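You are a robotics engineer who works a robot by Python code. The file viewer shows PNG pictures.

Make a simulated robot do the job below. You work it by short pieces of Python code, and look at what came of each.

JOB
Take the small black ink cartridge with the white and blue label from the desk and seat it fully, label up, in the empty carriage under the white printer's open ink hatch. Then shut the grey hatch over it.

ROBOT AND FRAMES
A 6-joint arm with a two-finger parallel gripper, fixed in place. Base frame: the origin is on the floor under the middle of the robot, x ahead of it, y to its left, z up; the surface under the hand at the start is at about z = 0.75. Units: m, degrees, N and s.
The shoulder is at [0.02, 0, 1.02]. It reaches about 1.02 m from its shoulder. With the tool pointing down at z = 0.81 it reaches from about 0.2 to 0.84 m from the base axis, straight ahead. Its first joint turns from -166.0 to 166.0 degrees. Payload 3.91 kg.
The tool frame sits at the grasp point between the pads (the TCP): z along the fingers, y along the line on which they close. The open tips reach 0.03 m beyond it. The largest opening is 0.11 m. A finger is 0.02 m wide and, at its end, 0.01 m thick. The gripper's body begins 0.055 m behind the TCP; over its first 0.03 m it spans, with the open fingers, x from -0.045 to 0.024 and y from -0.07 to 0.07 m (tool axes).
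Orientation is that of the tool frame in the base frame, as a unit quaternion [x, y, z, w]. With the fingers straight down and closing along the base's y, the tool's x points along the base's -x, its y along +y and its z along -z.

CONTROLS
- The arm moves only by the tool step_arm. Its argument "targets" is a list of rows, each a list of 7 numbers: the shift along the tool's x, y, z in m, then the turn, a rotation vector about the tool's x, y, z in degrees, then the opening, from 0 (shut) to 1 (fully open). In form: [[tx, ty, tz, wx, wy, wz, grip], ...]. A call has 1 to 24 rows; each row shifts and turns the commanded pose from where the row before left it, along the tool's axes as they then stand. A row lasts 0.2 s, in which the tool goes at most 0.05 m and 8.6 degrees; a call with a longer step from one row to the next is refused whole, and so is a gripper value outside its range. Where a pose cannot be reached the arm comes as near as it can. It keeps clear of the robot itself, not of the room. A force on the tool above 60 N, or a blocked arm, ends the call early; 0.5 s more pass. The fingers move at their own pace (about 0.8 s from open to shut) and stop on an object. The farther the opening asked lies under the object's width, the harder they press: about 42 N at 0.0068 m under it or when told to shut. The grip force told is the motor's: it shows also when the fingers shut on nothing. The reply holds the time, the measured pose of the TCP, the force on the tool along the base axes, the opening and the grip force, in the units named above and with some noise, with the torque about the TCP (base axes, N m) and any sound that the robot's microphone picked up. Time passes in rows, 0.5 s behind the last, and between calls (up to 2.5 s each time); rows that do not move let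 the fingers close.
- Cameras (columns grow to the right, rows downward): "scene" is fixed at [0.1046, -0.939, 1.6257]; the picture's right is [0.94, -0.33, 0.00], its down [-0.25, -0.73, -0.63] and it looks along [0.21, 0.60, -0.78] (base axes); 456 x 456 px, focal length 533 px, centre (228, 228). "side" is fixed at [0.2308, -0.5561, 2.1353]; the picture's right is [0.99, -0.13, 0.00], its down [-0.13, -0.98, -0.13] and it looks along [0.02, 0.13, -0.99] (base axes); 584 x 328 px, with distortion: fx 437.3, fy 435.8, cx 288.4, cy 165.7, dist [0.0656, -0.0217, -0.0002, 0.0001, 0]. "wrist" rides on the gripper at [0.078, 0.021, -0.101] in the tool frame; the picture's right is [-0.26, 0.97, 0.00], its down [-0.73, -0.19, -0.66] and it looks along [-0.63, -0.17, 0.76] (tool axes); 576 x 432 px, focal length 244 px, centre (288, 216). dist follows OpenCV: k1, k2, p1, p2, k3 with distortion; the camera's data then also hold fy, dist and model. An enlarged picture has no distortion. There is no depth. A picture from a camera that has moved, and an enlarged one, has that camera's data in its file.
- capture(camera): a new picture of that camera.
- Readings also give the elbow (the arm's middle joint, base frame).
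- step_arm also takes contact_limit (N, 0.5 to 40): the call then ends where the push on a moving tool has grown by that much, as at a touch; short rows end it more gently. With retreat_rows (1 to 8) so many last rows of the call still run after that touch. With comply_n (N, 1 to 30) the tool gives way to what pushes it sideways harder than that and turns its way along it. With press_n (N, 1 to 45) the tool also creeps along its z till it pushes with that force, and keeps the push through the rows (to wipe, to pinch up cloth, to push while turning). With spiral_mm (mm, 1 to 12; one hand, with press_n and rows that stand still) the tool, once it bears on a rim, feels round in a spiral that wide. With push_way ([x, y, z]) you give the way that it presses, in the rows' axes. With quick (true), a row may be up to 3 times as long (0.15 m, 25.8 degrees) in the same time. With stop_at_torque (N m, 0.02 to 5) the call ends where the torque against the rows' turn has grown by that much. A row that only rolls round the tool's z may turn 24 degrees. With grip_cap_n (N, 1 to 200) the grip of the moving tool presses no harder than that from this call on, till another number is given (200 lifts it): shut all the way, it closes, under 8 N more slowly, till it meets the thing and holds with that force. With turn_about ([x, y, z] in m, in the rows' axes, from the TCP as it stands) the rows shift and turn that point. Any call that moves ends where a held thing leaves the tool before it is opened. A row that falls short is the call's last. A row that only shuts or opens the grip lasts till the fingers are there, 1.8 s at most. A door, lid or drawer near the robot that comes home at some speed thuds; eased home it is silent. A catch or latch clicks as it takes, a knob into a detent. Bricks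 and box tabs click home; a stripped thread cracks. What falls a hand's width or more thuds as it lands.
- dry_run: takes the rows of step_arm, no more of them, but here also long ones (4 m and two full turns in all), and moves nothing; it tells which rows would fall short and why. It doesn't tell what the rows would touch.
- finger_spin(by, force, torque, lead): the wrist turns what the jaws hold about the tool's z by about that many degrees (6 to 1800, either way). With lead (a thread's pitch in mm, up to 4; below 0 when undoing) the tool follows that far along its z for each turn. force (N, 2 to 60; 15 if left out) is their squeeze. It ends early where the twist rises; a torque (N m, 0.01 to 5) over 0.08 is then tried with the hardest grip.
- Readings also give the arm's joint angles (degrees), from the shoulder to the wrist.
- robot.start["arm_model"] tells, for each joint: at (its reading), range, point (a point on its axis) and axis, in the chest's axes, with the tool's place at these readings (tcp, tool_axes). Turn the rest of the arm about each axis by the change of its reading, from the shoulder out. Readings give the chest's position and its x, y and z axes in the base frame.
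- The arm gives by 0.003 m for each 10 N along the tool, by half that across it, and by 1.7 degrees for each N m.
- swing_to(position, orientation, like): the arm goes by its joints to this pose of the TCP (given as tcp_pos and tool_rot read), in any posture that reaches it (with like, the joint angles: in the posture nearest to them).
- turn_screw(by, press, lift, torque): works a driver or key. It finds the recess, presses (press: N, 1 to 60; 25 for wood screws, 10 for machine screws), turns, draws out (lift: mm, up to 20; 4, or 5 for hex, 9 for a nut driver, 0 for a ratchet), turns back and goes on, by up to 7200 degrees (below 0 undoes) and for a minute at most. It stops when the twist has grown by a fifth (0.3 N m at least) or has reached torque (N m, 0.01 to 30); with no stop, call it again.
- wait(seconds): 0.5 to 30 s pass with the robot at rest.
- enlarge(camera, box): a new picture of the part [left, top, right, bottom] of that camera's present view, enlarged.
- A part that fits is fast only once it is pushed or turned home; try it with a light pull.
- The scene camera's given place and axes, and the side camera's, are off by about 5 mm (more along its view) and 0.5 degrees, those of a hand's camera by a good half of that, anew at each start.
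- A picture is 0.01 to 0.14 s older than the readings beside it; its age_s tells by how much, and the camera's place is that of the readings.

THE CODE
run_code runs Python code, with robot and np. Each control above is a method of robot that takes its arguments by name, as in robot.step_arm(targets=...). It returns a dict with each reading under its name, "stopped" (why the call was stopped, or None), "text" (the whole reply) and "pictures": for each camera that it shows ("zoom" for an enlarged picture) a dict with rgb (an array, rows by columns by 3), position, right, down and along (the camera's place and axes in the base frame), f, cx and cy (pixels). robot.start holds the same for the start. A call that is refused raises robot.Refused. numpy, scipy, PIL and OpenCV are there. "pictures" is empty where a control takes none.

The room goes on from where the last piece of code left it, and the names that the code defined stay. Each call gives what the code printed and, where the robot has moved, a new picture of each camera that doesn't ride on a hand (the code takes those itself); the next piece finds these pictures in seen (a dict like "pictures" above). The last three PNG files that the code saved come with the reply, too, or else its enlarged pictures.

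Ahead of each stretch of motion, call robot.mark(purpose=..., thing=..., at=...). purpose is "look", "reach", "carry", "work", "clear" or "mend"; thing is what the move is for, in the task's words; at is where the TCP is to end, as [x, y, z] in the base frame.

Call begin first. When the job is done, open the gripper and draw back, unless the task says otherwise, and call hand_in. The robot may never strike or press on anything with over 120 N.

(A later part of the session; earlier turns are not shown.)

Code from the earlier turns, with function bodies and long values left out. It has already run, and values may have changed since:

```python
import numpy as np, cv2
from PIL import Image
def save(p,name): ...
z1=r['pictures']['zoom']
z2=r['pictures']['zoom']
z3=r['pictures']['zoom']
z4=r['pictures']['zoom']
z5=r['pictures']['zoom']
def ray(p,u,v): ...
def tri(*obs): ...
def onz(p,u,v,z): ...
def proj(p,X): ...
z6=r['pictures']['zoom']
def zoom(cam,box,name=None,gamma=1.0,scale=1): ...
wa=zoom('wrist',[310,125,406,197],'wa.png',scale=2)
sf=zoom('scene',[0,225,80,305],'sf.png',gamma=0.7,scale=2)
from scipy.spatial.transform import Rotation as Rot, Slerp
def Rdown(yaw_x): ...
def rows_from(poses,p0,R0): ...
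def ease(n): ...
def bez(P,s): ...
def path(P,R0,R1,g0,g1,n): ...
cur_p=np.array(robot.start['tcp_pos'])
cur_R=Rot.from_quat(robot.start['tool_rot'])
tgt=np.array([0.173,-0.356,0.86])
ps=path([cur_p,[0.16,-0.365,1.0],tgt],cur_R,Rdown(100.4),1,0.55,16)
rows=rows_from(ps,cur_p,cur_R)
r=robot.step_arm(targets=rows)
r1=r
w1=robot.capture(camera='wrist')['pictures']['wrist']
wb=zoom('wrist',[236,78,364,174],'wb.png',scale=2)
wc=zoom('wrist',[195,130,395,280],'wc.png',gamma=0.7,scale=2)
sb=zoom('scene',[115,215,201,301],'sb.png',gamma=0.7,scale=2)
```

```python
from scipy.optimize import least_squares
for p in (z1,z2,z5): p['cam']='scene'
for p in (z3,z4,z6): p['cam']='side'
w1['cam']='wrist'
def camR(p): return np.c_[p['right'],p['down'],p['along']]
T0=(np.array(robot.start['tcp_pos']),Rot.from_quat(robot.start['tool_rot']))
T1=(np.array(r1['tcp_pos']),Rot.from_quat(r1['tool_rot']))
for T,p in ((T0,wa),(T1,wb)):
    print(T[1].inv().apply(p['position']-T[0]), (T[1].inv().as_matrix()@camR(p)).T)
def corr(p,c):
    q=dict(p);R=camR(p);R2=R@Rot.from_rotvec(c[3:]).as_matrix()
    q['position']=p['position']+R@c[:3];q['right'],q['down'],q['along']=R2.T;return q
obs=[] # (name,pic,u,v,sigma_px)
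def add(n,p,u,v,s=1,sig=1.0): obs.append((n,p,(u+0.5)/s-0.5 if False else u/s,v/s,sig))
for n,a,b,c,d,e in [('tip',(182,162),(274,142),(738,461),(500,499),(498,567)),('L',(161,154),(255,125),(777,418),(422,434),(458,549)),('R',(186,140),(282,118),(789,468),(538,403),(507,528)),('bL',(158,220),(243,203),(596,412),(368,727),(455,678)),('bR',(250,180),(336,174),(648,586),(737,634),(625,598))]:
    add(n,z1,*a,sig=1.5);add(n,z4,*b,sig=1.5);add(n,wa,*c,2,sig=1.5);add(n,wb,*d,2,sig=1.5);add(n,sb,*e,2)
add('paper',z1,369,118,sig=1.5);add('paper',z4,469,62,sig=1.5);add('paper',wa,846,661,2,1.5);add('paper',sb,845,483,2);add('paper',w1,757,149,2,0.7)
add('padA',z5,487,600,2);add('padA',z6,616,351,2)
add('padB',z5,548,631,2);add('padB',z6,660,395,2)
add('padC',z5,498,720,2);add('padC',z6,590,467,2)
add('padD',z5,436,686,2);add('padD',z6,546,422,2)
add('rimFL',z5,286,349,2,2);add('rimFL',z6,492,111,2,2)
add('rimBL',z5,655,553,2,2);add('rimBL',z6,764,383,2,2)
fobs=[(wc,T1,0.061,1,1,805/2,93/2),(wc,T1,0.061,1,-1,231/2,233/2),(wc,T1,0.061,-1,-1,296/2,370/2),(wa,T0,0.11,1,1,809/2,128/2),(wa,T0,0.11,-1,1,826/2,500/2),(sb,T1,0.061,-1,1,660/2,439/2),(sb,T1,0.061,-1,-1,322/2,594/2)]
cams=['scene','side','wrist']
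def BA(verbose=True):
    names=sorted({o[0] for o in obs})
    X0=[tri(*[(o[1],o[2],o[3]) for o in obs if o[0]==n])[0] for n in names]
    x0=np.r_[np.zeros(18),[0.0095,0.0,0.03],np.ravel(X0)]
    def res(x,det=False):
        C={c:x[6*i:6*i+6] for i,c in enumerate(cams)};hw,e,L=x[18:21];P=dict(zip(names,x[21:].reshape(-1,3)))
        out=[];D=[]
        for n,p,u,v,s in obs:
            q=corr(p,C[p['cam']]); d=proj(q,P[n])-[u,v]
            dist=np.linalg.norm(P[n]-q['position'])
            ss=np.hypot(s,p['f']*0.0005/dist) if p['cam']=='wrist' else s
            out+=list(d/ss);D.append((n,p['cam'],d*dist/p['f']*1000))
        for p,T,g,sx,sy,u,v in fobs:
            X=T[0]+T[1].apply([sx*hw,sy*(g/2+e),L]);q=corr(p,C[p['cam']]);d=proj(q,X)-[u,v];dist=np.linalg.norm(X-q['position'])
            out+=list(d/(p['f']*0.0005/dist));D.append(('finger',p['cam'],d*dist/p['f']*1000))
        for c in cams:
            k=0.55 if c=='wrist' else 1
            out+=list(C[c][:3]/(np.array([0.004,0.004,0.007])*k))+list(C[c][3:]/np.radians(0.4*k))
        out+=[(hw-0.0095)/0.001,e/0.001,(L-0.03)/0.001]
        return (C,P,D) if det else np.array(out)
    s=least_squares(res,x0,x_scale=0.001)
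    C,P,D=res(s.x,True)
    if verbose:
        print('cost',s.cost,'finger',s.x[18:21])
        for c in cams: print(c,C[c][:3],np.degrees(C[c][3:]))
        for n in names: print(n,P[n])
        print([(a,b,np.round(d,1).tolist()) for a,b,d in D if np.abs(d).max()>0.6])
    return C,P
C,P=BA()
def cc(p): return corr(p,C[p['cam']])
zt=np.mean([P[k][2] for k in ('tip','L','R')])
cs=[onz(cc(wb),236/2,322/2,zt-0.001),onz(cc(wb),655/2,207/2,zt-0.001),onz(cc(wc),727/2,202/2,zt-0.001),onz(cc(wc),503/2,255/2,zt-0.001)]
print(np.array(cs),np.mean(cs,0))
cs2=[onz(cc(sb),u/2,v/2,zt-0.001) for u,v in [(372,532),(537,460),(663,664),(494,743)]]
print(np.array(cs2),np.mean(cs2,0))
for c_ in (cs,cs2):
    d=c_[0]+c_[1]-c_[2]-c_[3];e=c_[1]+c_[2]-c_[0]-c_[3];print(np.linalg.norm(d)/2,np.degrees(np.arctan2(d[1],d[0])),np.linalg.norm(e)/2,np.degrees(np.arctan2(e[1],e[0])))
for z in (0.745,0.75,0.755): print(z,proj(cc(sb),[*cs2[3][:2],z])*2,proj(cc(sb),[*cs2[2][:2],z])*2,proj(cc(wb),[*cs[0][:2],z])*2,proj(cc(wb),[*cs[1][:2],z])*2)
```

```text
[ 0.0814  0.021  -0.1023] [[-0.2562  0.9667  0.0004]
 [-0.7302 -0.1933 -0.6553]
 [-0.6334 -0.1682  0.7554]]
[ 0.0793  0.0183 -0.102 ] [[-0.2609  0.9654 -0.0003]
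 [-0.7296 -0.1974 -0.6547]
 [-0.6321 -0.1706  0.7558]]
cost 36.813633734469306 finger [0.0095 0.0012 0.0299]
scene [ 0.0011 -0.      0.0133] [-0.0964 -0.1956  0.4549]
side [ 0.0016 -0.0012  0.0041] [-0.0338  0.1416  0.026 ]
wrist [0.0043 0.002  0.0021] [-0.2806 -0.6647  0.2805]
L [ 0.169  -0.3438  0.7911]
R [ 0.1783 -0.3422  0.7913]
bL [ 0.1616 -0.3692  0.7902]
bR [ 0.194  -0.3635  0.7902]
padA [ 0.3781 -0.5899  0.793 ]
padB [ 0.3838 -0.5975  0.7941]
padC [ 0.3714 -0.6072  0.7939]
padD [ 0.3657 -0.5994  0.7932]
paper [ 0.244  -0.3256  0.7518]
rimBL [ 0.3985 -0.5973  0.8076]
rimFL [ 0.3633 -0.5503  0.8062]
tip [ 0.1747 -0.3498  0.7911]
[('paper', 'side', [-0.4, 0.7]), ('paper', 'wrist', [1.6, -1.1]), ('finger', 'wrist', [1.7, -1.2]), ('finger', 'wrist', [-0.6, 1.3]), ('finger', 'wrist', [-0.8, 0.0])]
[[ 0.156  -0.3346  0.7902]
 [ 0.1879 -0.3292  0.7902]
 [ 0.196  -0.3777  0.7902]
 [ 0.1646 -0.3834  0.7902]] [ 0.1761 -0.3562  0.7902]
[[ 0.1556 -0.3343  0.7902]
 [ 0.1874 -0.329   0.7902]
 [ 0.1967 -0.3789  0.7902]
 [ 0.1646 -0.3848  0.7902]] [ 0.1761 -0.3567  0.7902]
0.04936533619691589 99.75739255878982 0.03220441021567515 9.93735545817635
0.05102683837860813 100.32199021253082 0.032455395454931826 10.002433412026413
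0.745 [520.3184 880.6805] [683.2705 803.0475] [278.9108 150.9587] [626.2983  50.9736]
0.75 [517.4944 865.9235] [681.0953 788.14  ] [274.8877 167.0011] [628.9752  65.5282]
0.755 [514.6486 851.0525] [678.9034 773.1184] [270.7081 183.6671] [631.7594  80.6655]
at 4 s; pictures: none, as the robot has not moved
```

```python
def corr(p,c):
    q=dict(p);R=camR(p);R2=R@Rot.from_rotvec(c[3:6]).as_matrix()
    q['position']=p['position']+R@c[:3]
    if len(c)>6:
        q['position']=q['position']+c[6:9];R2=Rot.from_rotvec(c[9:12]).as_matrix()@R2
    q['right'],q['down'],q['along']=R2.T;return q
def BA(verbose=True):
    names=sorted({o[0] for o in obs})
    X0=[tri(*[(o[1],o[2],o[3]) for o in obs if o[0]==n])[0] for n in names]
    x0=np.r_[np.zeros(24),[0.0095,0.0,0.03],np.ravel(X0)]
    def res(x,det=False):
        C={'scene':x[:6],'side':x[6:12],'wrist':x[12:24]};hw,e,L=x[24:27];P=dict(zip(names,x[27:].reshape(-1,3)))
        out=[];D=[]
        for n,p,u,v,s in obs:
            q=corr(p,C[p['cam']]); d=proj(q,P[n])-[u,v]
            dist=np.linalg.norm(P[n]-q['position'])
            ss=np.hypot(s,p['f']*0.0004/dist) if p['cam']=='wrist' else s
            out+=list(d/ss);D.append((n,p['cam'],d*dist/p['f']*1000))
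        for p,T,g,sx,sy,u,v in fobs:
            X=T[0]+T[1].apply([sx*hw,sy*(g/2+e),L]);q=corr(p,C[p['cam']]);d=proj(q,X)-[u,v];dist=np.linalg.norm(X-q['position'])
            out+=list(d/(p['f']*0.0006/dist));D.append(('finger',p['cam'],d*dist/p['f']*1000))
        for c in cams:
            k=0.55 if c=='wrist' else 1
            out+=list(C[c][:3]/(np.array([0.004,0.004,0.007])*k))+list(C[c][3:6]/np.radians(0.4*k))
        out+=list(C['wrist'][6:9]/0.003)+list(C['wrist'][9:12]/np.radians(0.25))
        out+=[(hw-0.0095)/0.001,e/0.001,(L-0.03)/0.001]
        return (C,P,D) if det else np.array(out)
    s=least_squares(res,x0,x_scale=0.001)
    C,P,D=res(s.x,True)
    if verbose:
        print('cost',s.cost,'finger',s.x[24:27])
        for c in cams: print(c,C[c][:3],np.degrees(C[c][3:6]),C[c][6:9],np.degrees(C[c][9:]))
        for n in names: print(n,P[n])
        print([(a,b,np.round(d,1).tolist()) for a,b,d in D if np.abs(d).max()>0.6])
    return C,P
C,P=BA()
zt=np.mean([P[k][2] for k in ('tip','L','R')])
cs=[onz(cc(wb),236/2,322/2,zt-0.001),onz(cc(wb),655/2,207/2,zt-0.001),onz(cc(wc),727/2,202/2,zt-0.001),onz(cc(wc),503/2,255/2,zt-0.001)]
print(np.array(cs),np.mean(cs,0))
cs2=[onz(cc(sb),u/2,v/2,zt-0.001) for u,v in [(372,532),(537,460),(663,664),(494,743)]]
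print(np.array(cs2),np.mean(cs2,0))
for c_ in (cs,cs2):
    d=c_[0]+c_[1]-c_[2]-c_[3];e=c_[1]+c_[2]-c_[0]-c_[3];print(np.linalg.norm(d)/2,np.degrees(np.arctan2(d[1],d[0])),np.linalg.norm(e)/2,np.degrees(np.arctan2(e[1],e[0])))
for z in (0.745,0.75,0.755): print(z,proj(cc(sb),[*cs2[3][:2],z])*2,proj(cc(sb),[*cs2[2][:2],z])*2,proj(cc(wb),[*cs[0][:2],z])*2,proj(cc(wb),[*cs[1][:2],z])*2)
# finger step, in the tool frame (on the finger's +x face)
def ontoolx(p,T,u,v,x):
    o,d=ray(cc(p),u,v);o=T[1].inv().apply(o-T[0]);d=T[1].inv().apply(d);return o+d*(x-o[0])/d[0]
for u,v in [(805,93),(870,75),(905,85),(955,203),(1015,206),(1062,300),(1150,465),(231,233),(160,255),(108,388),(48,420)]:
    print((u,v),ontoolx(wc,T1,u/2,v/2,0.0095))
```

```text
cost 9.712067439884414 finger [0.01   0.0012 0.0301]
scene [-0.0011  0.0008  0.0075] [-0.0122  0.0035  0.2437] [] []
side [ 0.0012 -0.0006 -0.0025] [ 0.0261  0.2199 -0.1521] [] []
wrist [ 0.0012  0.0009 -0.0017] [-0.1278 -0.1961 -0.0902] [ 0.0026 -0.0001  0.0019] [-0.2501 -0.0872 -0.078 ]
L [ 0.1699 -0.343   0.7892]
R [ 0.1793 -0.3414  0.7893]
bL [ 0.1625 -0.369   0.7888]
bR [ 0.1952 -0.3629  0.7886]
padA [ 0.3813 -0.5901  0.7906]
padB [ 0.387  -0.5978  0.7917]
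padC [ 0.3745 -0.6076  0.7914]
padD [ 0.3687 -0.5997  0.7908]
paper [ 0.246  -0.3239  0.7489]
rimBL [ 0.4018 -0.5975  0.8054]
rimFL [ 0.3661 -0.5503  0.8041]
tip [ 0.1757 -0.3491  0.7892]
[]
[[ 0.1561 -0.3335  0.7882]
 [ 0.1891 -0.3277  0.7882]
 [ 0.198  -0.3779  0.7882]
 [ 0.1654 -0.384   0.7882]] [ 0.1772 -0.3558  0.7882]
[[ 0.1564 -0.3336  0.7882]
 [ 0.1885 -0.328   0.7882]
 [ 0.1978 -0.3783  0.7882]
 [ 0.1655 -0.3844  0.7882]] [ 0.177  -0.3561  0.7882]
0.051155213552449376 100.25290692454017 0.0333255000982023 10.364971661178009
0.05135998242793081 100.37459602798609 0.032727844694011514 10.23659670047366
0.745 [517.8355 874.4417] [681.0902 796.71  ] [274.4495 160.8896] [626.338   59.9435]
0.75 [515.1604 859.7065] [679.0598 781.8287] [270.6384 176.8655] [629.1656  74.4531]
0.755 [512.4647 844.8581] [677.014  766.8344] [266.6826 193.4482] [632.1037  89.5303]
(805, 93) [0.0095 0.0318 0.0306]
(870, 75) [0.0095 0.0385 0.031 ]
(905, 85) [0.0095 0.0413 0.0271]
(955, 203) [0.0095 0.0411 0.0037]
(1015, 206) [0.0095 0.0456 0.0012]
(1062, 300) [ 0.0095  0.0456 -0.0133]
(1150, 465) [ 0.0095  0.0458 -0.0334]
(231, 233) [ 0.0095 -0.0322  0.0311]
(160, 255) [ 0.0095 -0.0406  0.0301]
(108, 388) [ 0.0095 -0.0408  0.0054]
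(48, 420) [ 0.0095 -0.0464  0.0022]
at 4 s; pictures: none, as the robot has not moved
```

```python
a=np.radians(-52.8); ub=np.array([np.cos(a),np.sin(a),0]); ul=np.array([-np.sin(a),np.cos(a),0])
O=np.array([0.37,-0.584,0])
def loc(X): return np.array([(X-O)@ub,(X-O)@ul,X[2]])
Z5,Z6,Z2,Z3=cc(z5),cc(z6),cc(z2),cc(z3)
for n,a_,b_ in [('wellFL',(275,160),(508,19)),('wellFR',(64,483),(240,294))]:
    X,e=tri((Z5,a_[0]/2,a_[1]/2),(Z6,b_[0]/2,b_[1]/2));print(n,X,loc(X),e)
for n,a_,b_ in [('hatch tipL',(420,135),(407,182)),('hatch tip R',(341,283),(330,266)),('hatch base R',(229,341),(274,221)),('grey corner',(48,58),(218,5)),('handle1',(419,172),(386,208)),('handle2',(436,184),(400,219)),('handle3',(397,252),(366,257)),('handle4',(382,238),(353,244))]:
    X,e=tri((Z2,*a_),(Z3,*b_));print(n,X,loc(X),e)
for k in ('padA','padB','padC','padD','rimFL','rimBL'): print(k,loc(P[k]))
print('rim outer z6')
for u,v in [(492,111),(764,383),(585,568),(313,294)]: X=onz(Z6,u/2,v/2,0.805);print(X,loc(X))
print('rim inner z6')
for u,v in [(492,127),(748,383),(585,552),(329,294)]: X=onz(Z6,u/2,v/2,0.805);print(X,loc(X))
print('well edge z6')
for u,v in [(530,40),(700,190),(880,340),(262,318),(400,456),(570,622),(480,42),(270,262),(880,395),(640,640)]: X=onz(Z6,u/2,v/2,0.835);print((u,v),loc(X))
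print('well edge z5')
for u,v in [(300,172),(550,298),(770,410),(100,503),(350,645),(560,768),(255,185),(80,460)]: X=onz(Z5,u/2,v/2,0.835);print((u,v),loc(X))
# rectified views
def rect(p,z,half=0.06,res=0.00015,name=None,gamma=0.6):
    n=int(2*half/res);g=(np.arange(n)-n/2)*res
    Lg,Bg=np.meshgrid(g,g)
    X=O[None,None]+Bg[...,None]*ub+Lg[...,None]*ul+np.array([0,0,z])
    d=X-p['position'];zz=d@p['along'];u=p['cx']+p['f']*(d@p['right'])/zz-0.5;v=p['cy']+p['f']*(d@p['down'])/zz-0.5
    im=cv2.remap(p['rgb'],u.astype(np.float32),v.astype(np.float32),cv2.INTER_CUBIC)
    im=(255*(im/255.)**gamma).astype(np.uint8).copy()
    for k in range(-int(half*100),int(half*100)+1):
        i=int(round(n/2+k*0.01/res))
        for j_ in range(-int(half*100),int(half*100)+1):
            j=int(round(n/2+j_*0.01/res));cv2.drawMarker(im,(i,j),(255,0,0) if (k or j_) else (0,255,0),cv2.MARKER_CROSS,7,1)
    if name: Image.fromarray(im).save(name)
    return im
rect(Z6,0.805,name='r6.png');rect(Z5,0.805,name='r5.png');
```

```text
wellFL [ 0.3674 -0.5366  0.8342] [-0.0393  0.0266  0.8342] [0.0002, 0.0002]
wellFR [ 0.3203 -0.5728  0.833 ] [-0.0389 -0.0328  0.833 ] [0.0001, 0.0001]
hatch tipL [ 0.4397 -0.6228  0.9189] [0.073  0.0321 0.9189] [0.0003, 0.0003]
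hatch tip R [ 0.3873 -0.6647  0.9161] [ 0.0747 -0.035   0.9161] [0.0005, 0.0005]
hatch base R [ 0.3677 -0.6404  0.8349] [ 0.0435 -0.036   0.8349] [0.0004, 0.0004]
grey corner [ 0.3518 -0.502   0.8357] [-0.0763  0.0351  0.8357] [0.0004, 0.0004]
handle1 [ 0.4267 -0.6372  0.9247] [0.0767 0.013  0.9247] [0.0031, 0.0031]
handle2 [ 0.4325 -0.6436  0.9231] [0.0853 0.0137 0.9231] [0.0012, 0.0012]
handle3 [ 0.4088 -0.6622  0.9207] [ 0.0857 -0.0164  0.9207] [0.0, 0.0]
handle4 [ 0.4042 -0.6549  0.9213] [ 0.0772 -0.0156  0.9213] [0.0022, 0.0022]
padA [0.0117 0.0053 0.7906]
padB [0.0212 0.0052 0.7917]
padC [ 0.0215 -0.0106  0.7914]
padD [ 0.0118 -0.0105  0.7908]
rimFL [-0.0292  0.0173  0.8041]
rimBL [0.03   0.0171 0.8054]
rim outer z6
[ 0.3657 -0.55    0.805 ] [-0.0297  0.0171  0.805 ]
[ 0.402  -0.5976  0.805 ] [0.0302 0.0173 0.805 ]
[ 0.37   -0.6223  0.805 ] [ 0.0305 -0.0232  0.805 ]
[ 0.3337 -0.5747  0.805 ] [-0.0294 -0.0233  0.805 ]
rim inner z6
[ 0.3653 -0.5525  0.805 ] [-0.0279  0.0153  0.805 ]
[ 0.3995 -0.5973  0.805 ] [0.0284 0.0155 0.805 ]
[ 0.3703 -0.6199  0.805 ] [ 0.0288 -0.0214  0.805 ]
[ 0.3362 -0.575   0.805 ] [-0.0276 -0.0215  0.805 ]
well edge z6
(530, 40) [-0.0349  0.0265  0.835 ]
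(700, 190) [-0.0004  0.0288  0.835 ]
(880, 340) [0.0351 0.0321 0.835 ]
(262, 318) [-0.034 -0.033  0.835]
(400, 456) [-0.0044 -0.0328  0.835 ]
(570, 622) [ 0.0315 -0.0322  0.835 ]
(480, 42) [-0.0401  0.0208  0.835 ]
(270, 262) [-0.0392 -0.0261  0.835 ]
(880, 395) [0.0409 0.0262 0.835 ]
(640, 640) [ 0.041  -0.0265  0.835 ]
well edge z5
(300, 172) [-0.0351  0.0265  0.835 ]
(550, 298) [0.0034 0.0279 0.835 ]
(770, 410) [0.0365 0.029  0.835 ]
(100, 503) [-0.033  -0.0337  0.835 ]
(350, 645) [ 0.0052 -0.0336  0.835 ]
(560, 768) [ 0.0367 -0.0339  0.835 ]
(255, 185) [-0.0394  0.0212  0.835 ]
(80, 460) [-0.0385 -0.0296  0.835 ]
at 4 s; pictures: r6.png, r5.png
```

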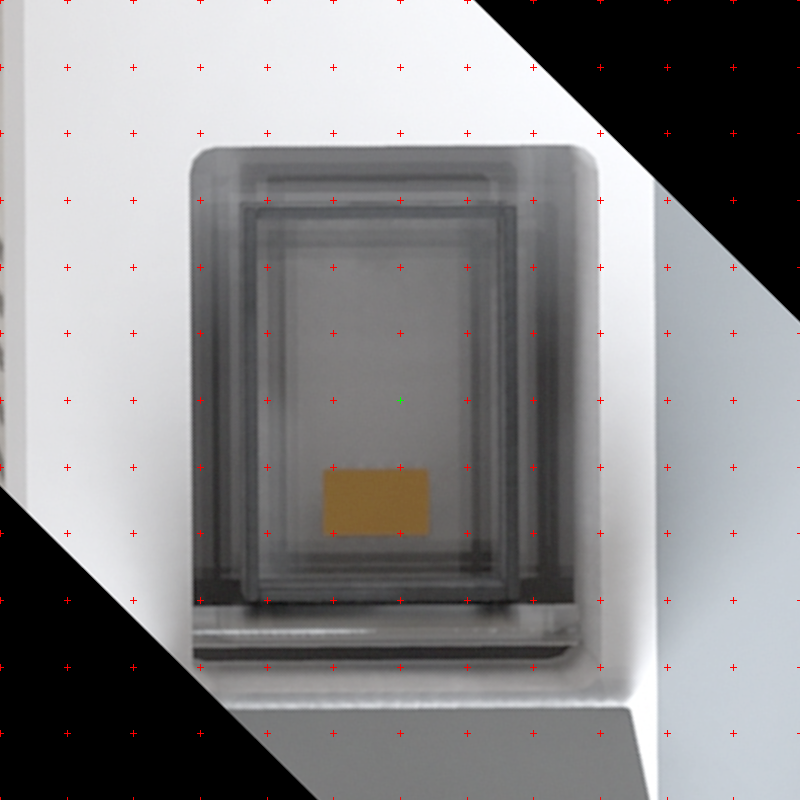

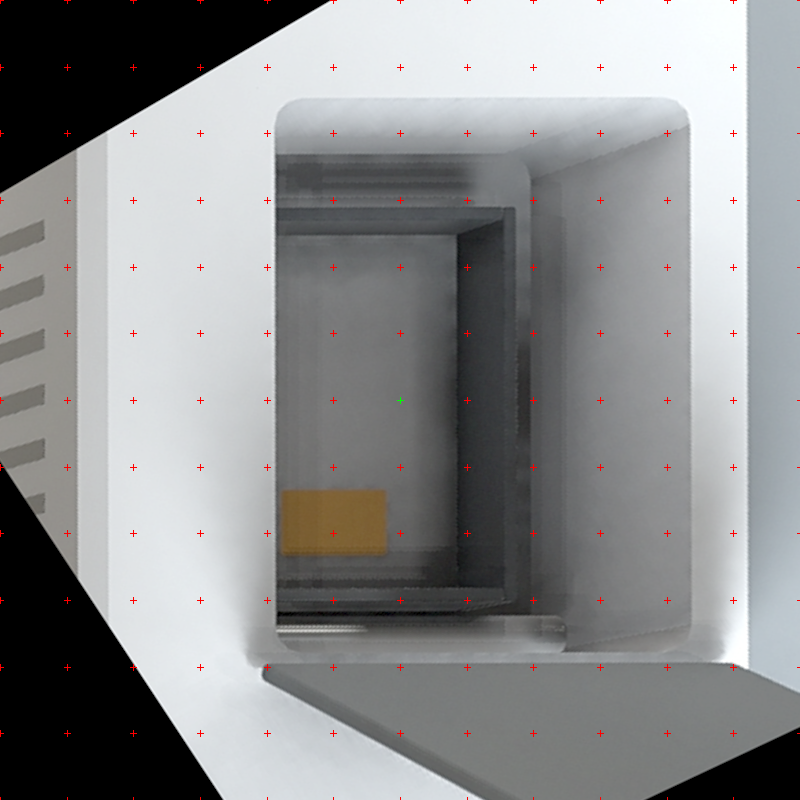

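```python
cur_p=T1[0].copy();cur_R=Rdown(100.4)
tgt=np.array([0.1771,-0.356,0.804])
robot.mark(purpose='reach',thing='ink cartridge',at=tgt.tolist())
ps=path([cur_p,[0.1771,-0.356,0.84],tgt],cur_R,Rdown(100.3),0.55,0.46,6)
rows=rows_from(ps,cur_p,cur_R)+[[0,0,0,0,0,0,0.2]]
r=robot.step_arm(targets=rows); print(r['text'])
cmd_p=tgt.copy();cmd_R=Rdown(100.3)
T2=(np.array(r['tcp_pos']),Rot.from_quat(r['tool_rot']))
wd=zoom('wrist',[205,110,385,245],'wd.png',gamma=0.8,scale=2)
sd=zoom('scene',[120,225,206,311],'sd.png',gamma=0.7,scale=2)
```

```text
time_s: 6.5
tcp_pos: [0.1767, -0.3557, 0.8033]
tool_rot: [0.639, 0.769, -0.002, -0.001]
ft_force: [0.2, -0.5, -0.4]
torque: [-0.01, 0.01, -0.01]
finger_gap: 0.0327
gripper_force: 42.3
joint angles: [66.2, 36.8, 0.0, 115.1, -0.4, 28.2, 13.6]
elbow: [0.1117, -0.2064, 1.3734]
joints allow a turn about the tool's z of: [160.0, -180.0]
chest position: [0.0001, 0.0001, 1.0195]
chest axes: [[1.0, 0.0, 0.0], [0.0, 1.0, 0.0], [0.0, 0.0, 1.0]]
at 7 s; pictures: scene, side, wd.png, sd.png
```

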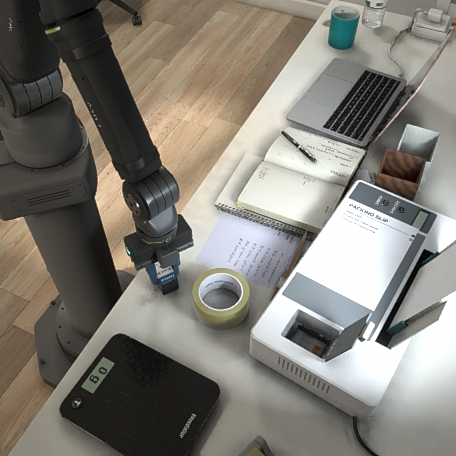

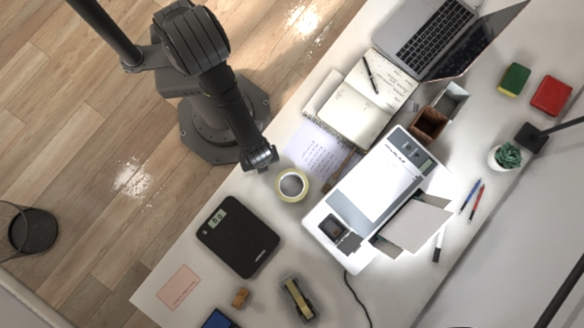

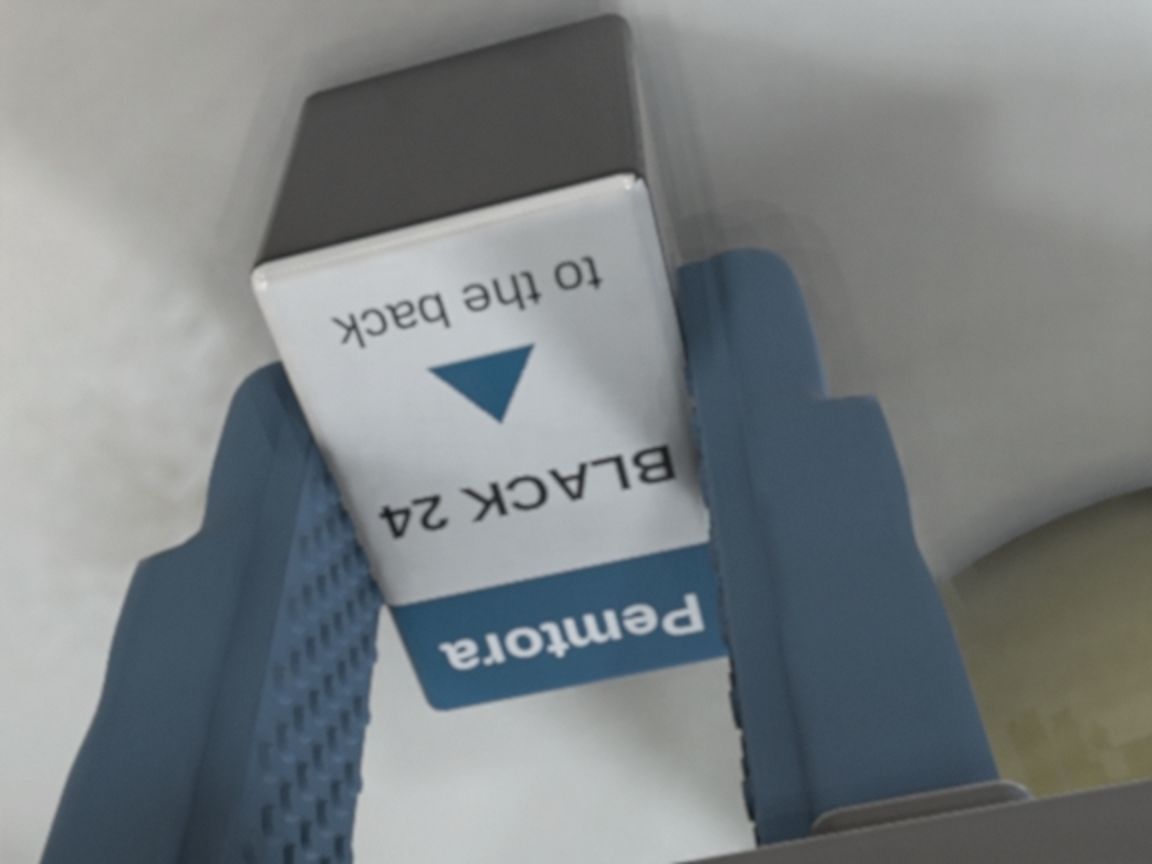

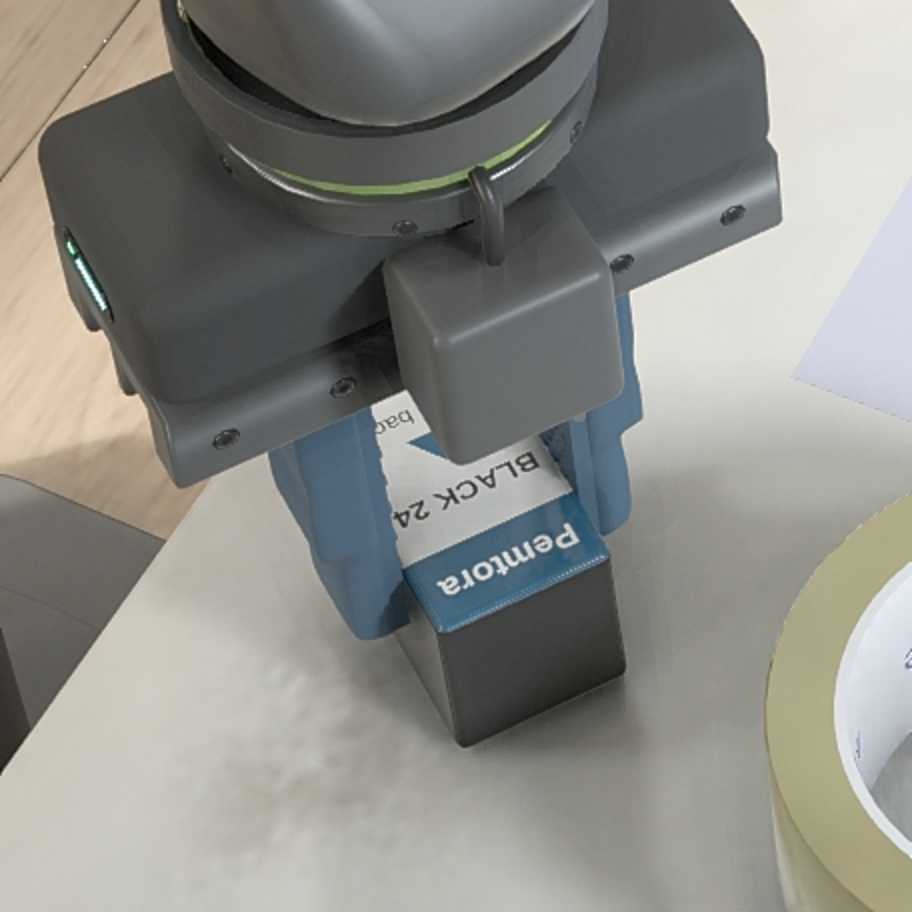

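```python
for n,c,e in [('tip',(501,423),None),('L',(428,368),(408,439)),('R',(535,344),None),('bL',(386,607),(402,569))]:
    X=onz(cc(wd),c[0]/2,c[1]/2,0.7892);print(n,X,P[n])
SD=cc(sd)
cs3=[onz(cc(wd),u/2,v/2,0.7882) for u,v in [(250,268),(641,172),(434,713)]]+[onz(SD,u/2,v/2,0.7882) for u,v in [(441,635),(612,558)]]
print(T2[1].inv().apply(np.array(cs3)-T2[0]))
tape=tri((cc(dict(robot.start['pictures']['scene'],cam='scene')),221,291),(cc(dict(robot.start['pictures']['side'],cam='side')),292,185));print('tape',tape)
well=O+0.0004*ub-0.003*ul; print(well)
tgt=np.array([well[0],well[1],0.905])
Pp=[cmd_p,cmd_p+[0,0,0.10],cmd_p+[0.0,0.0,0.16],tgt+[-0.04,0.05,0.06],tgt]
ps=path(Pp,cmd_R,Rdown(127.2),0.2,0.2,16)
for q,Q,g in ps: print(q,'bottom',round(q[2]-0.054,3),'to tape',round(np.linalg.norm(q[:2]-tape[0][:2]),3),loc(q)[:2])
rows=rows_from(ps,cmd_p,cmd_R)
print(np.linalg.norm(np.array(rows)[:,:3],axis=1).max())
print(robot.dry_run(targets=rows)['text'])
```

```text
tip [ 0.1763 -0.3503  0.7892] [ 0.1757 -0.3491  0.7892]
L [ 0.1705 -0.3443  0.7892] [ 0.1699 -0.343   0.7892]
R [ 0.18   -0.3426  0.7892] [ 0.1793 -0.3414  0.7893]
bL [ 0.1631 -0.3704  0.7892] [ 0.1625 -0.369   0.7888]
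[[ 0.0247 -0.0157  0.0151]
 [ 0.0244  0.0177  0.015 ]
 [-0.0275 -0.016   0.0152]
 [-0.0257 -0.016   0.0152]
 [-0.0262  0.017   0.0151]]
tape (array([ 0.2637, -0.4386,  0.797 ]), [0.0004, 0.0004])
[ 0.3679 -0.5861  0.    ]
[ 0.1771 -0.356   0.8078] bottom 0.754 to tape 0.12 [-0.2982 -0.0158]
[ 0.1771 -0.356   0.8189] bottom 0.765 to tape 0.12 [-0.2982 -0.0158]
[ 0.1774 -0.3564  0.836 ] bottom 0.782 to tape 0.119 [-0.2977 -0.0158]
[ 0.1788 -0.358   0.8572] bottom 0.803 to tape 0.117 [-0.2956 -0.0157]
[ 0.1827 -0.3627  0.8802] bottom 0.826 to tape 0.111 [-0.2895 -0.0154]
[ 0.1911 -0.3727  0.9025] bottom 0.849 to tape 0.098 [-0.2764 -0.0148]
[ 0.2056 -0.3901  0.9216] bottom 0.868 to tape 0.076 [-0.2538 -0.0137]
[ 0.2267 -0.4154  0.9356] bottom 0.882 to tape 0.044 [-0.2209 -0.0122]
[ 0.2532 -0.4472  0.9433] bottom 0.889 to tape 0.014 [-0.1796 -0.0103]
[ 0.2822 -0.4821  0.9446] bottom 0.891 to tape 0.047 [-0.1343 -0.0083]
[ 0.31   -0.5156  0.9404] bottom 0.886 to tape 0.09 [-0.0908 -0.0064]
[ 0.3333 -0.5438  0.9323] bottom 0.878 to tape 0.126 [-0.0543 -0.0049]
[ 0.3503 -0.5645  0.9226] bottom 0.869 to tape 0.153 [-0.0275 -0.0039]
[ 0.3609 -0.5775  0.9136] bottom 0.86 to tape 0.17 [-0.0107 -0.0033]
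[ 0.3663 -0.5841  0.9073] bottom 0.853 to tape 0.178 [-0.0022 -0.0031]
[ 0.3679 -0.5861  0.905 ] bottom 0.851 to tape 0.181 [ 0.0004 -0.003 ]
0.045341155970541294
every row is in reach
at 7 s; pictures: scene, side
```

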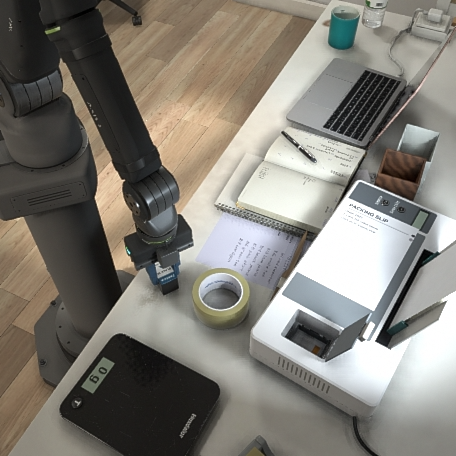

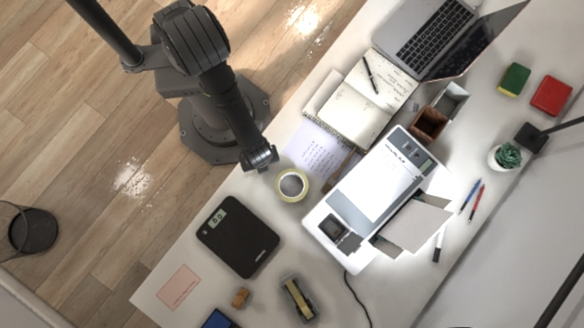

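```python
robot.mark(purpose='carry',thing='ink cartridge',at=tgt.tolist())
r=robot.step_arm(targets=rows); print(r['text'])
cmd_p=tgt.copy();cmd_R=Rdown(127.2)
T3=(np.array(r['tcp_pos']),Rot.from_quat(r['tool_rot']))
we=zoom('wrist',[205,70,385,205],'we.png',gamma=0.7,scale=2)
se=zoom('scene',[270,250,380,360],'se.png',gamma=0.7,scale=2)
w3=robot.capture(camera='wrist')['pictures']['wrist'];w3['cam']='wrist'
Image.fromarray(w3['rgb']).resize((1152,864),Image.BICUBIC).save('w3.png')
print(we['position'],T3[1].inv().apply(we['position']-T3[0]))
```

```text
time_s: 10.0
tcp_pos: [0.368, -0.5866, 0.9042]
tool_rot: [0.444, 0.896, -0.001, -0.001]
ft_force: [0.4, 0.8, -0.8]
torque: [0.0, -0.02, 0.04]
finger_gap: 0.0327
gripper_force: 41.7
joint angles: [59.3, 54.1, 0.0, 58.3, -0.3, 67.6, -6.5]
elbow: [0.1871, -0.2729, 1.2885]
joints allow a turn about the tool's z of: [170.0, -160.0]
chest position: [0.0001, 0.0001, 1.0195]
chest axes: [[1.0, 0.0, 0.0], [0.0, 1.0, 0.0], [0.0, 0.0, 1.0]]
[ 0.3345 -0.5097  1.0068] [ 0.0816  0.0196 -0.1026]
at 10 s; pictures: scene, side, we.png, se.png, w3.png
```

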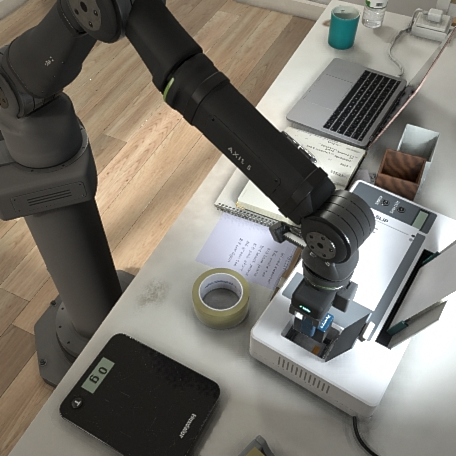

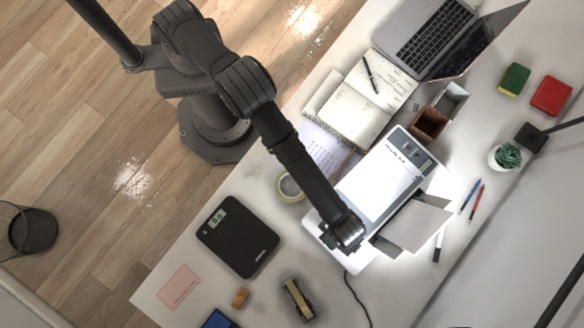

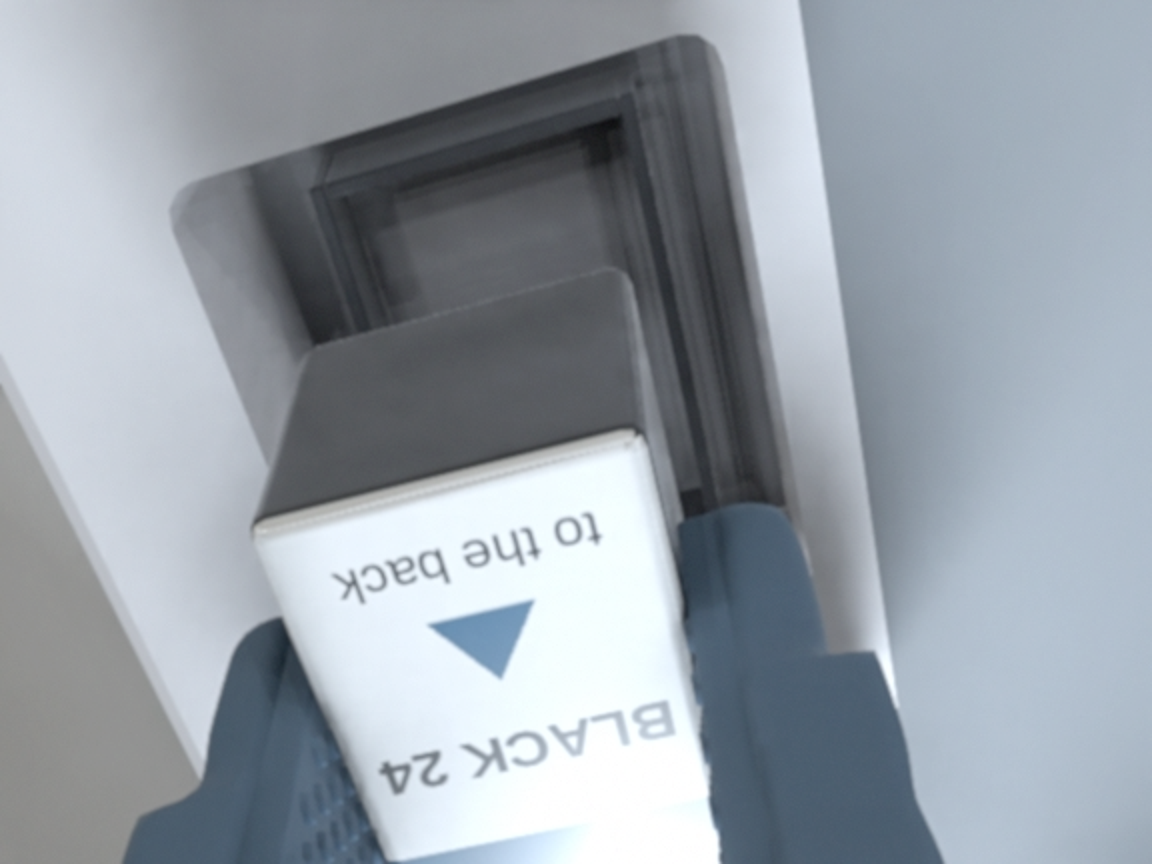

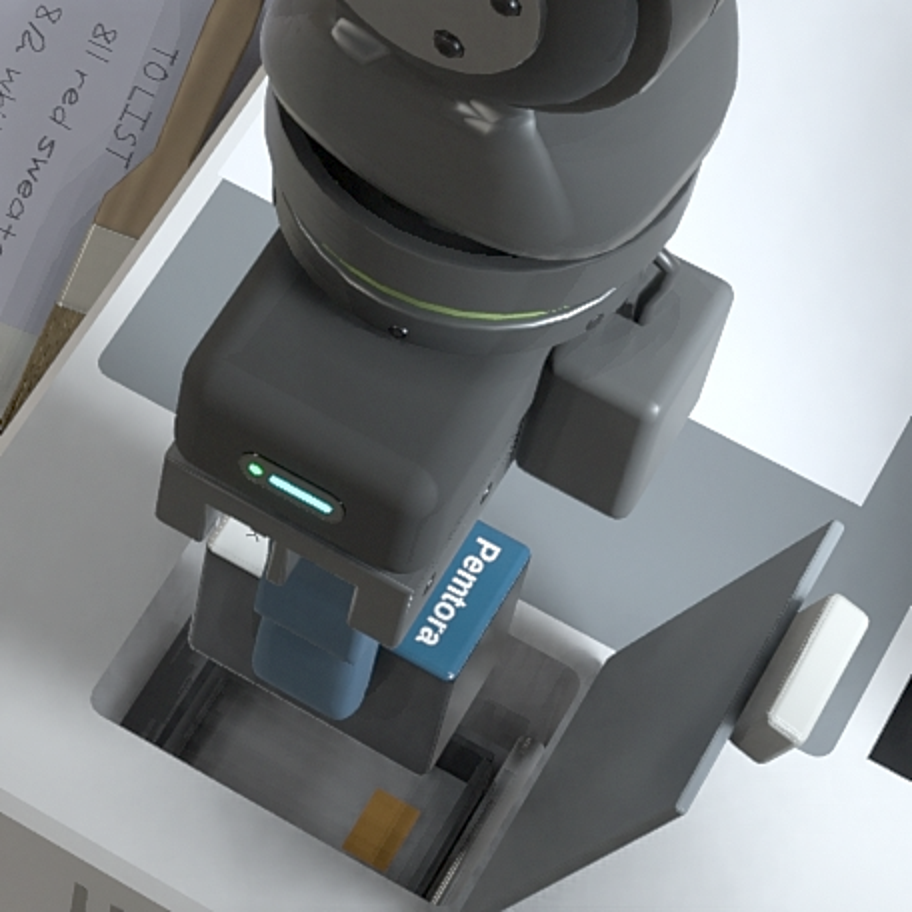

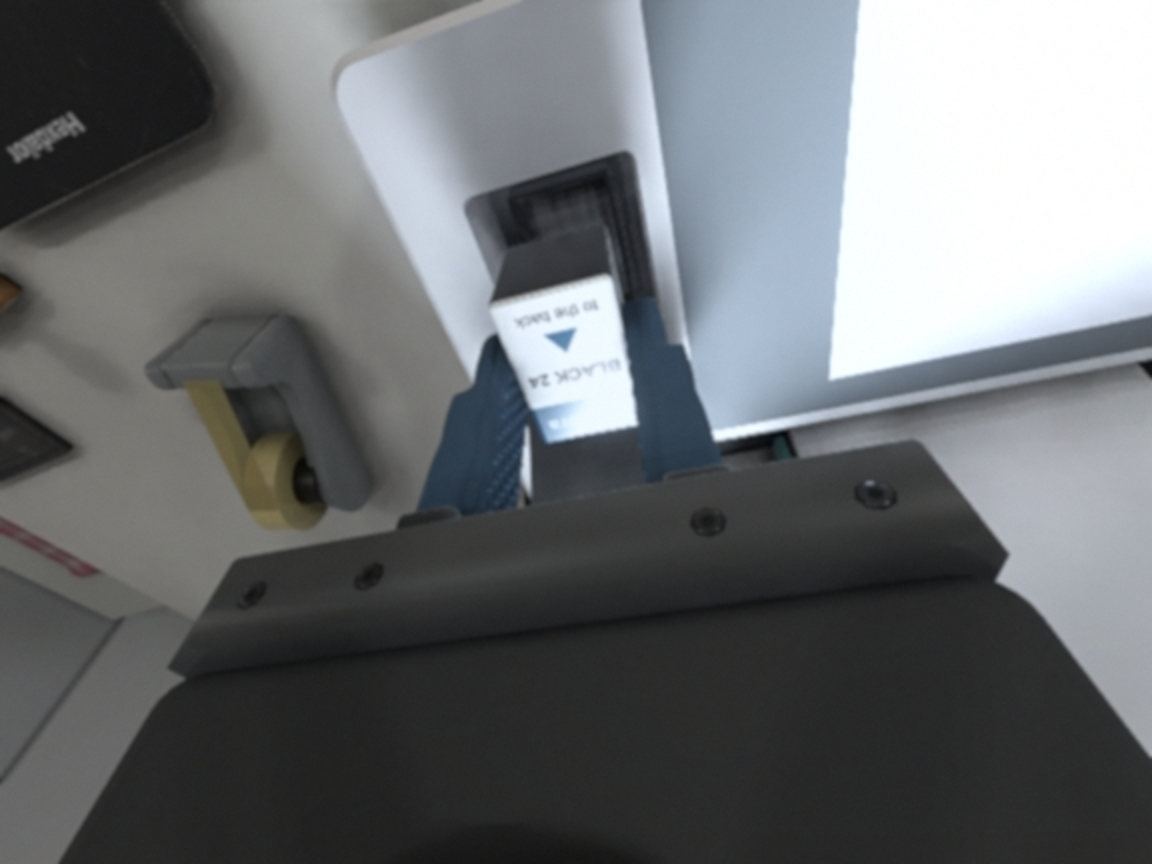

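```python
WE,SE=cc(we),cc(se)
print('TCP',loc(T3[0]))
print('wrist rim',loc(onz(WE,634/2,94/2,0.805)),loc(onz(WE,311/2,189/2,0.805)),loc(onz(WE,718/2,500/2,0.805)),loc(onz(WE,354/2,334/2,0.805)))
print('wrist well',[loc(onz(WE,u/2,v/2,0.834)) for u,v in [(725,75),(790,480),(173,225),(268,462),(400,115),(660,42)]])
print('wrist cart top',loc(onz(WE,643/2,429/2,0.889)),loc(onz(WE,251/2,524/2,0.889)))
print('wrist cart bot',loc(onz(WE,627/2,265/2,0.851)),loc(onz(WE,311/2,345/2,0.851)))
print('scene cart',loc(onz(SE,427/2,774/2,0.851)),loc(onz(SE,187/2,648/2,0.851)),loc(onz(SE,449/2,681/2,0.889)),loc(onz(SE,532/2,545/2,0.889)))
add('rimFL',we,634,94,2,2);add('rimFR',we,311,189,2,2);add('rimFR',z6,313,294,2,2)
add('wellFL',we,714,27,2,2.5);add('wellFL',z5,275,160,2,2.5);add('wellFL',z6,508,19,2,2.5)
add('wellFR',we,163,192,2,2.5);add('wellFR',z5,64,483,2,2.5);add('wellFR',z6,240,294,2,2.5)
add('cBotFR',we,311,345,2,2);add('cBotFR',se,187,648,2,2)
add('cTopFR',we,251,526,2,2);add('cTopFR',se,204,549,2,3)
C,P=BA()
WE,SE=cc(we),cc(se)
for k in ('rimFL','rimFR','rimBL','wellFL','wellFR','cBotFR','cTopFR','padA','padC'): print(k,loc(P[k]))
zr=P['rimFL'][2]
print('wrist cart top',loc(onz(WE,643/2,429/2,0.889)),loc(onz(WE,251/2,524/2,0.889)))
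print('wrist cart bot',loc(onz(WE,627/2,265/2,0.851)),loc(onz(WE,311/2,345/2,0.851)))
print('scene cart',loc(onz(SE,427/2,774/2,0.851)),loc(onz(SE,187/2,648/2,0.851)),loc(onz(SE,449/2,681/2,0.889)),loc(onz(SE,532/2,545/2,0.889)))
print('box',[T3[1].inv().apply(tri((cc(dict(se)),a[0]/2,a[1]/2),(dict(cc(sd),position=T3[0]+(T3[1]*T2[1].inv()).apply(cc(sd)['position']-T2[0]),**{k:(T3[1]*T2[1].inv()).apply(cc(sd)[k]) for k in ('right','down','along')}),b[0]/2,b[1]/2))[0]-T3[0]) for a,b in [((657,408),(434,338)),((622,520),(458,466)),((735,287),(612,280))]])
```

```text
TCP [ 0.0009 -0.0032  0.9042]
wrist rim [-0.0305  0.0177  0.805 ] [-0.0305 -0.0232  0.805 ] [0.023  0.0178 0.805 ] [-0.0122 -0.024   0.805 ]
wrist well [array([-0.0367,  0.0273,  0.834 ]), array([0.0083, 0.0269, 0.834 ]), array([-0.0378, -0.0328,  0.834 ]), array([-0.0099, -0.0328,  0.834 ]), array([-0.0417, -0.0057,  0.834 ]), array([-0.0413,  0.0216,  0.834 ])]
wrist cart top [-0.0263  0.014   0.889 ] [-0.0267 -0.0197  0.889 ]
wrist cart bot [-0.0266  0.0142  0.851 ] [-0.0273 -0.0188  0.851 ]
scene cart [ 0.026  -0.0183  0.851 ] [-0.0253 -0.0199  0.851 ] [ 0.0254 -0.0193  0.889 ] [0.0254 0.0147 0.889 ]
cost 10.990080984469518 finger [0.0099 0.0011 0.0299]
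scene [-0.0013  0.0011  0.0107] [-0.0003 -0.0141  0.2378] [] []
side [ 0.001  -0.001   0.0022] [ 0.0173  0.2131 -0.2176] [] []
wrist [ 0.0012  0.001  -0.001 ] [-0.1344 -0.1833 -0.1028] [0.0025 0.     0.0017] [-0.2439 -0.0992 -0.0546]
L [ 0.1699 -0.3431  0.7896]
R [ 0.1792 -0.3414  0.7897]
bL [ 0.1625 -0.3689  0.7892]
bR [ 0.1951 -0.3629  0.789 ]
cBotFR [ 0.3388 -0.5744  0.8496]
cTopFR [ 0.3383 -0.5749  0.889 ]
padA [ 0.3808 -0.589   0.7903]
padB [ 0.3865 -0.5966  0.7914]
padC [ 0.3741 -0.6064  0.7911]
padD [ 0.3683 -0.5986  0.7905]
paper [ 0.2456 -0.324   0.7495]
rimBL [ 0.4012 -0.5964  0.805 ]
rimFL [ 0.3657 -0.5494  0.8041]
rimFR [ 0.3333 -0.5737  0.8058]
tip [ 0.1756 -0.3491  0.7897]
wellFL [ 0.367  -0.5354  0.8333]
wellFR [ 0.3198 -0.5717  0.8327]
[]
rimFL [-0.0301  0.0175  0.8041]
rimFR [-0.0303 -0.023   0.8058]
rimBL [0.0287 0.0174 0.805 ]
wellFL [-0.0405  0.027   0.8333]
wellFR [-0.0402 -0.0326  0.8327]
cBotFR [-0.0265 -0.0191  0.8496]
cTopFR [-0.0264 -0.0197  0.889 ]
padA [0.0105 0.0056 0.7903]
padC [ 0.0203 -0.0103  0.7911]
wrist cart top [-0.0262  0.0139  0.889 ] [-0.0265 -0.0196  0.889 ]
wrist cart bot [-0.0264  0.0141  0.851 ] [-0.027  -0.0187  0.851 ]
scene cart [ 0.0248 -0.0182  0.851 ] [-0.0262 -0.0198  0.851 ] [ 0.0242 -0.0193  0.889 ] [0.0243 0.0146 0.889 ]
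box [array([-0.0432, -0.0139, -0.093 ]), array([-0.0434, -0.0136, -0.0574]), array([-0.0438,  0.0169, -0.089 ])]
at 10 s; pictures: none, as the robot has not moved
```

```python
tgt=cmd_p+0.0003*ub-0.0001*ul; tgt[2]=0.842
robot.mark(purpose='carry',thing='ink cartridge into the carriage',at=tgt.tolist())
zs=[0.895,0.885,0.875,0.867,0.862,0.858,0.854,0.851,0.848,0.846,0.844,0.842]
ps=[(np.r_[tgt[:2],z],cmd_R,0.2) for z in zs]
r=robot.step_arm(targets=rows_from(ps,cmd_p,cmd_R),contact_limit=6); print(r['text'])
T4=(np.array(r['tcp_pos']),Rot.from_quat(r['tool_rot']));print(loc(T4[0]))
wf=zoom('wrist',[195,80,395,230],'wf.png',gamma=0.7,scale=2)
sg=zoom('scene',[270,270,380,380],'sg.png',gamma=0.7,scale=2)
```

```text
time_s: 14.0
tcp_pos: [0.3662, -0.5862, 0.8447]
tool_rot: [0.444, 0.896, -0.001, 0.0]
ft_force: [0.4, -0.2, -0.4]
torque: [-0.02, -0.05, 0.02]
finger_gap: 0.0327
gripper_force: 42.1
joint angles: [59.3, 58.5, 0.0, 59.5, -0.3, 61.9, -6.5]
elbow: [0.1948, -0.2956, 1.2655]
joints allow a turn about the tool's z of: [180.0, -160.0]
chest position: [0.0001, 0.0001, 1.0195]
chest axes: [[1.0, 0.0, 0.0], [0.0, 1.0, 0.0], [0.0, 0.0, 1.0]]
stopped in row 12: the force on the tool changed by as much as was asked; the commanded pose now lies on the row's line, as far along as the tool got
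[-0.0005 -0.0044  0.8447]
at 14 s; pictures: scene, side, wf.png, sg.png
```

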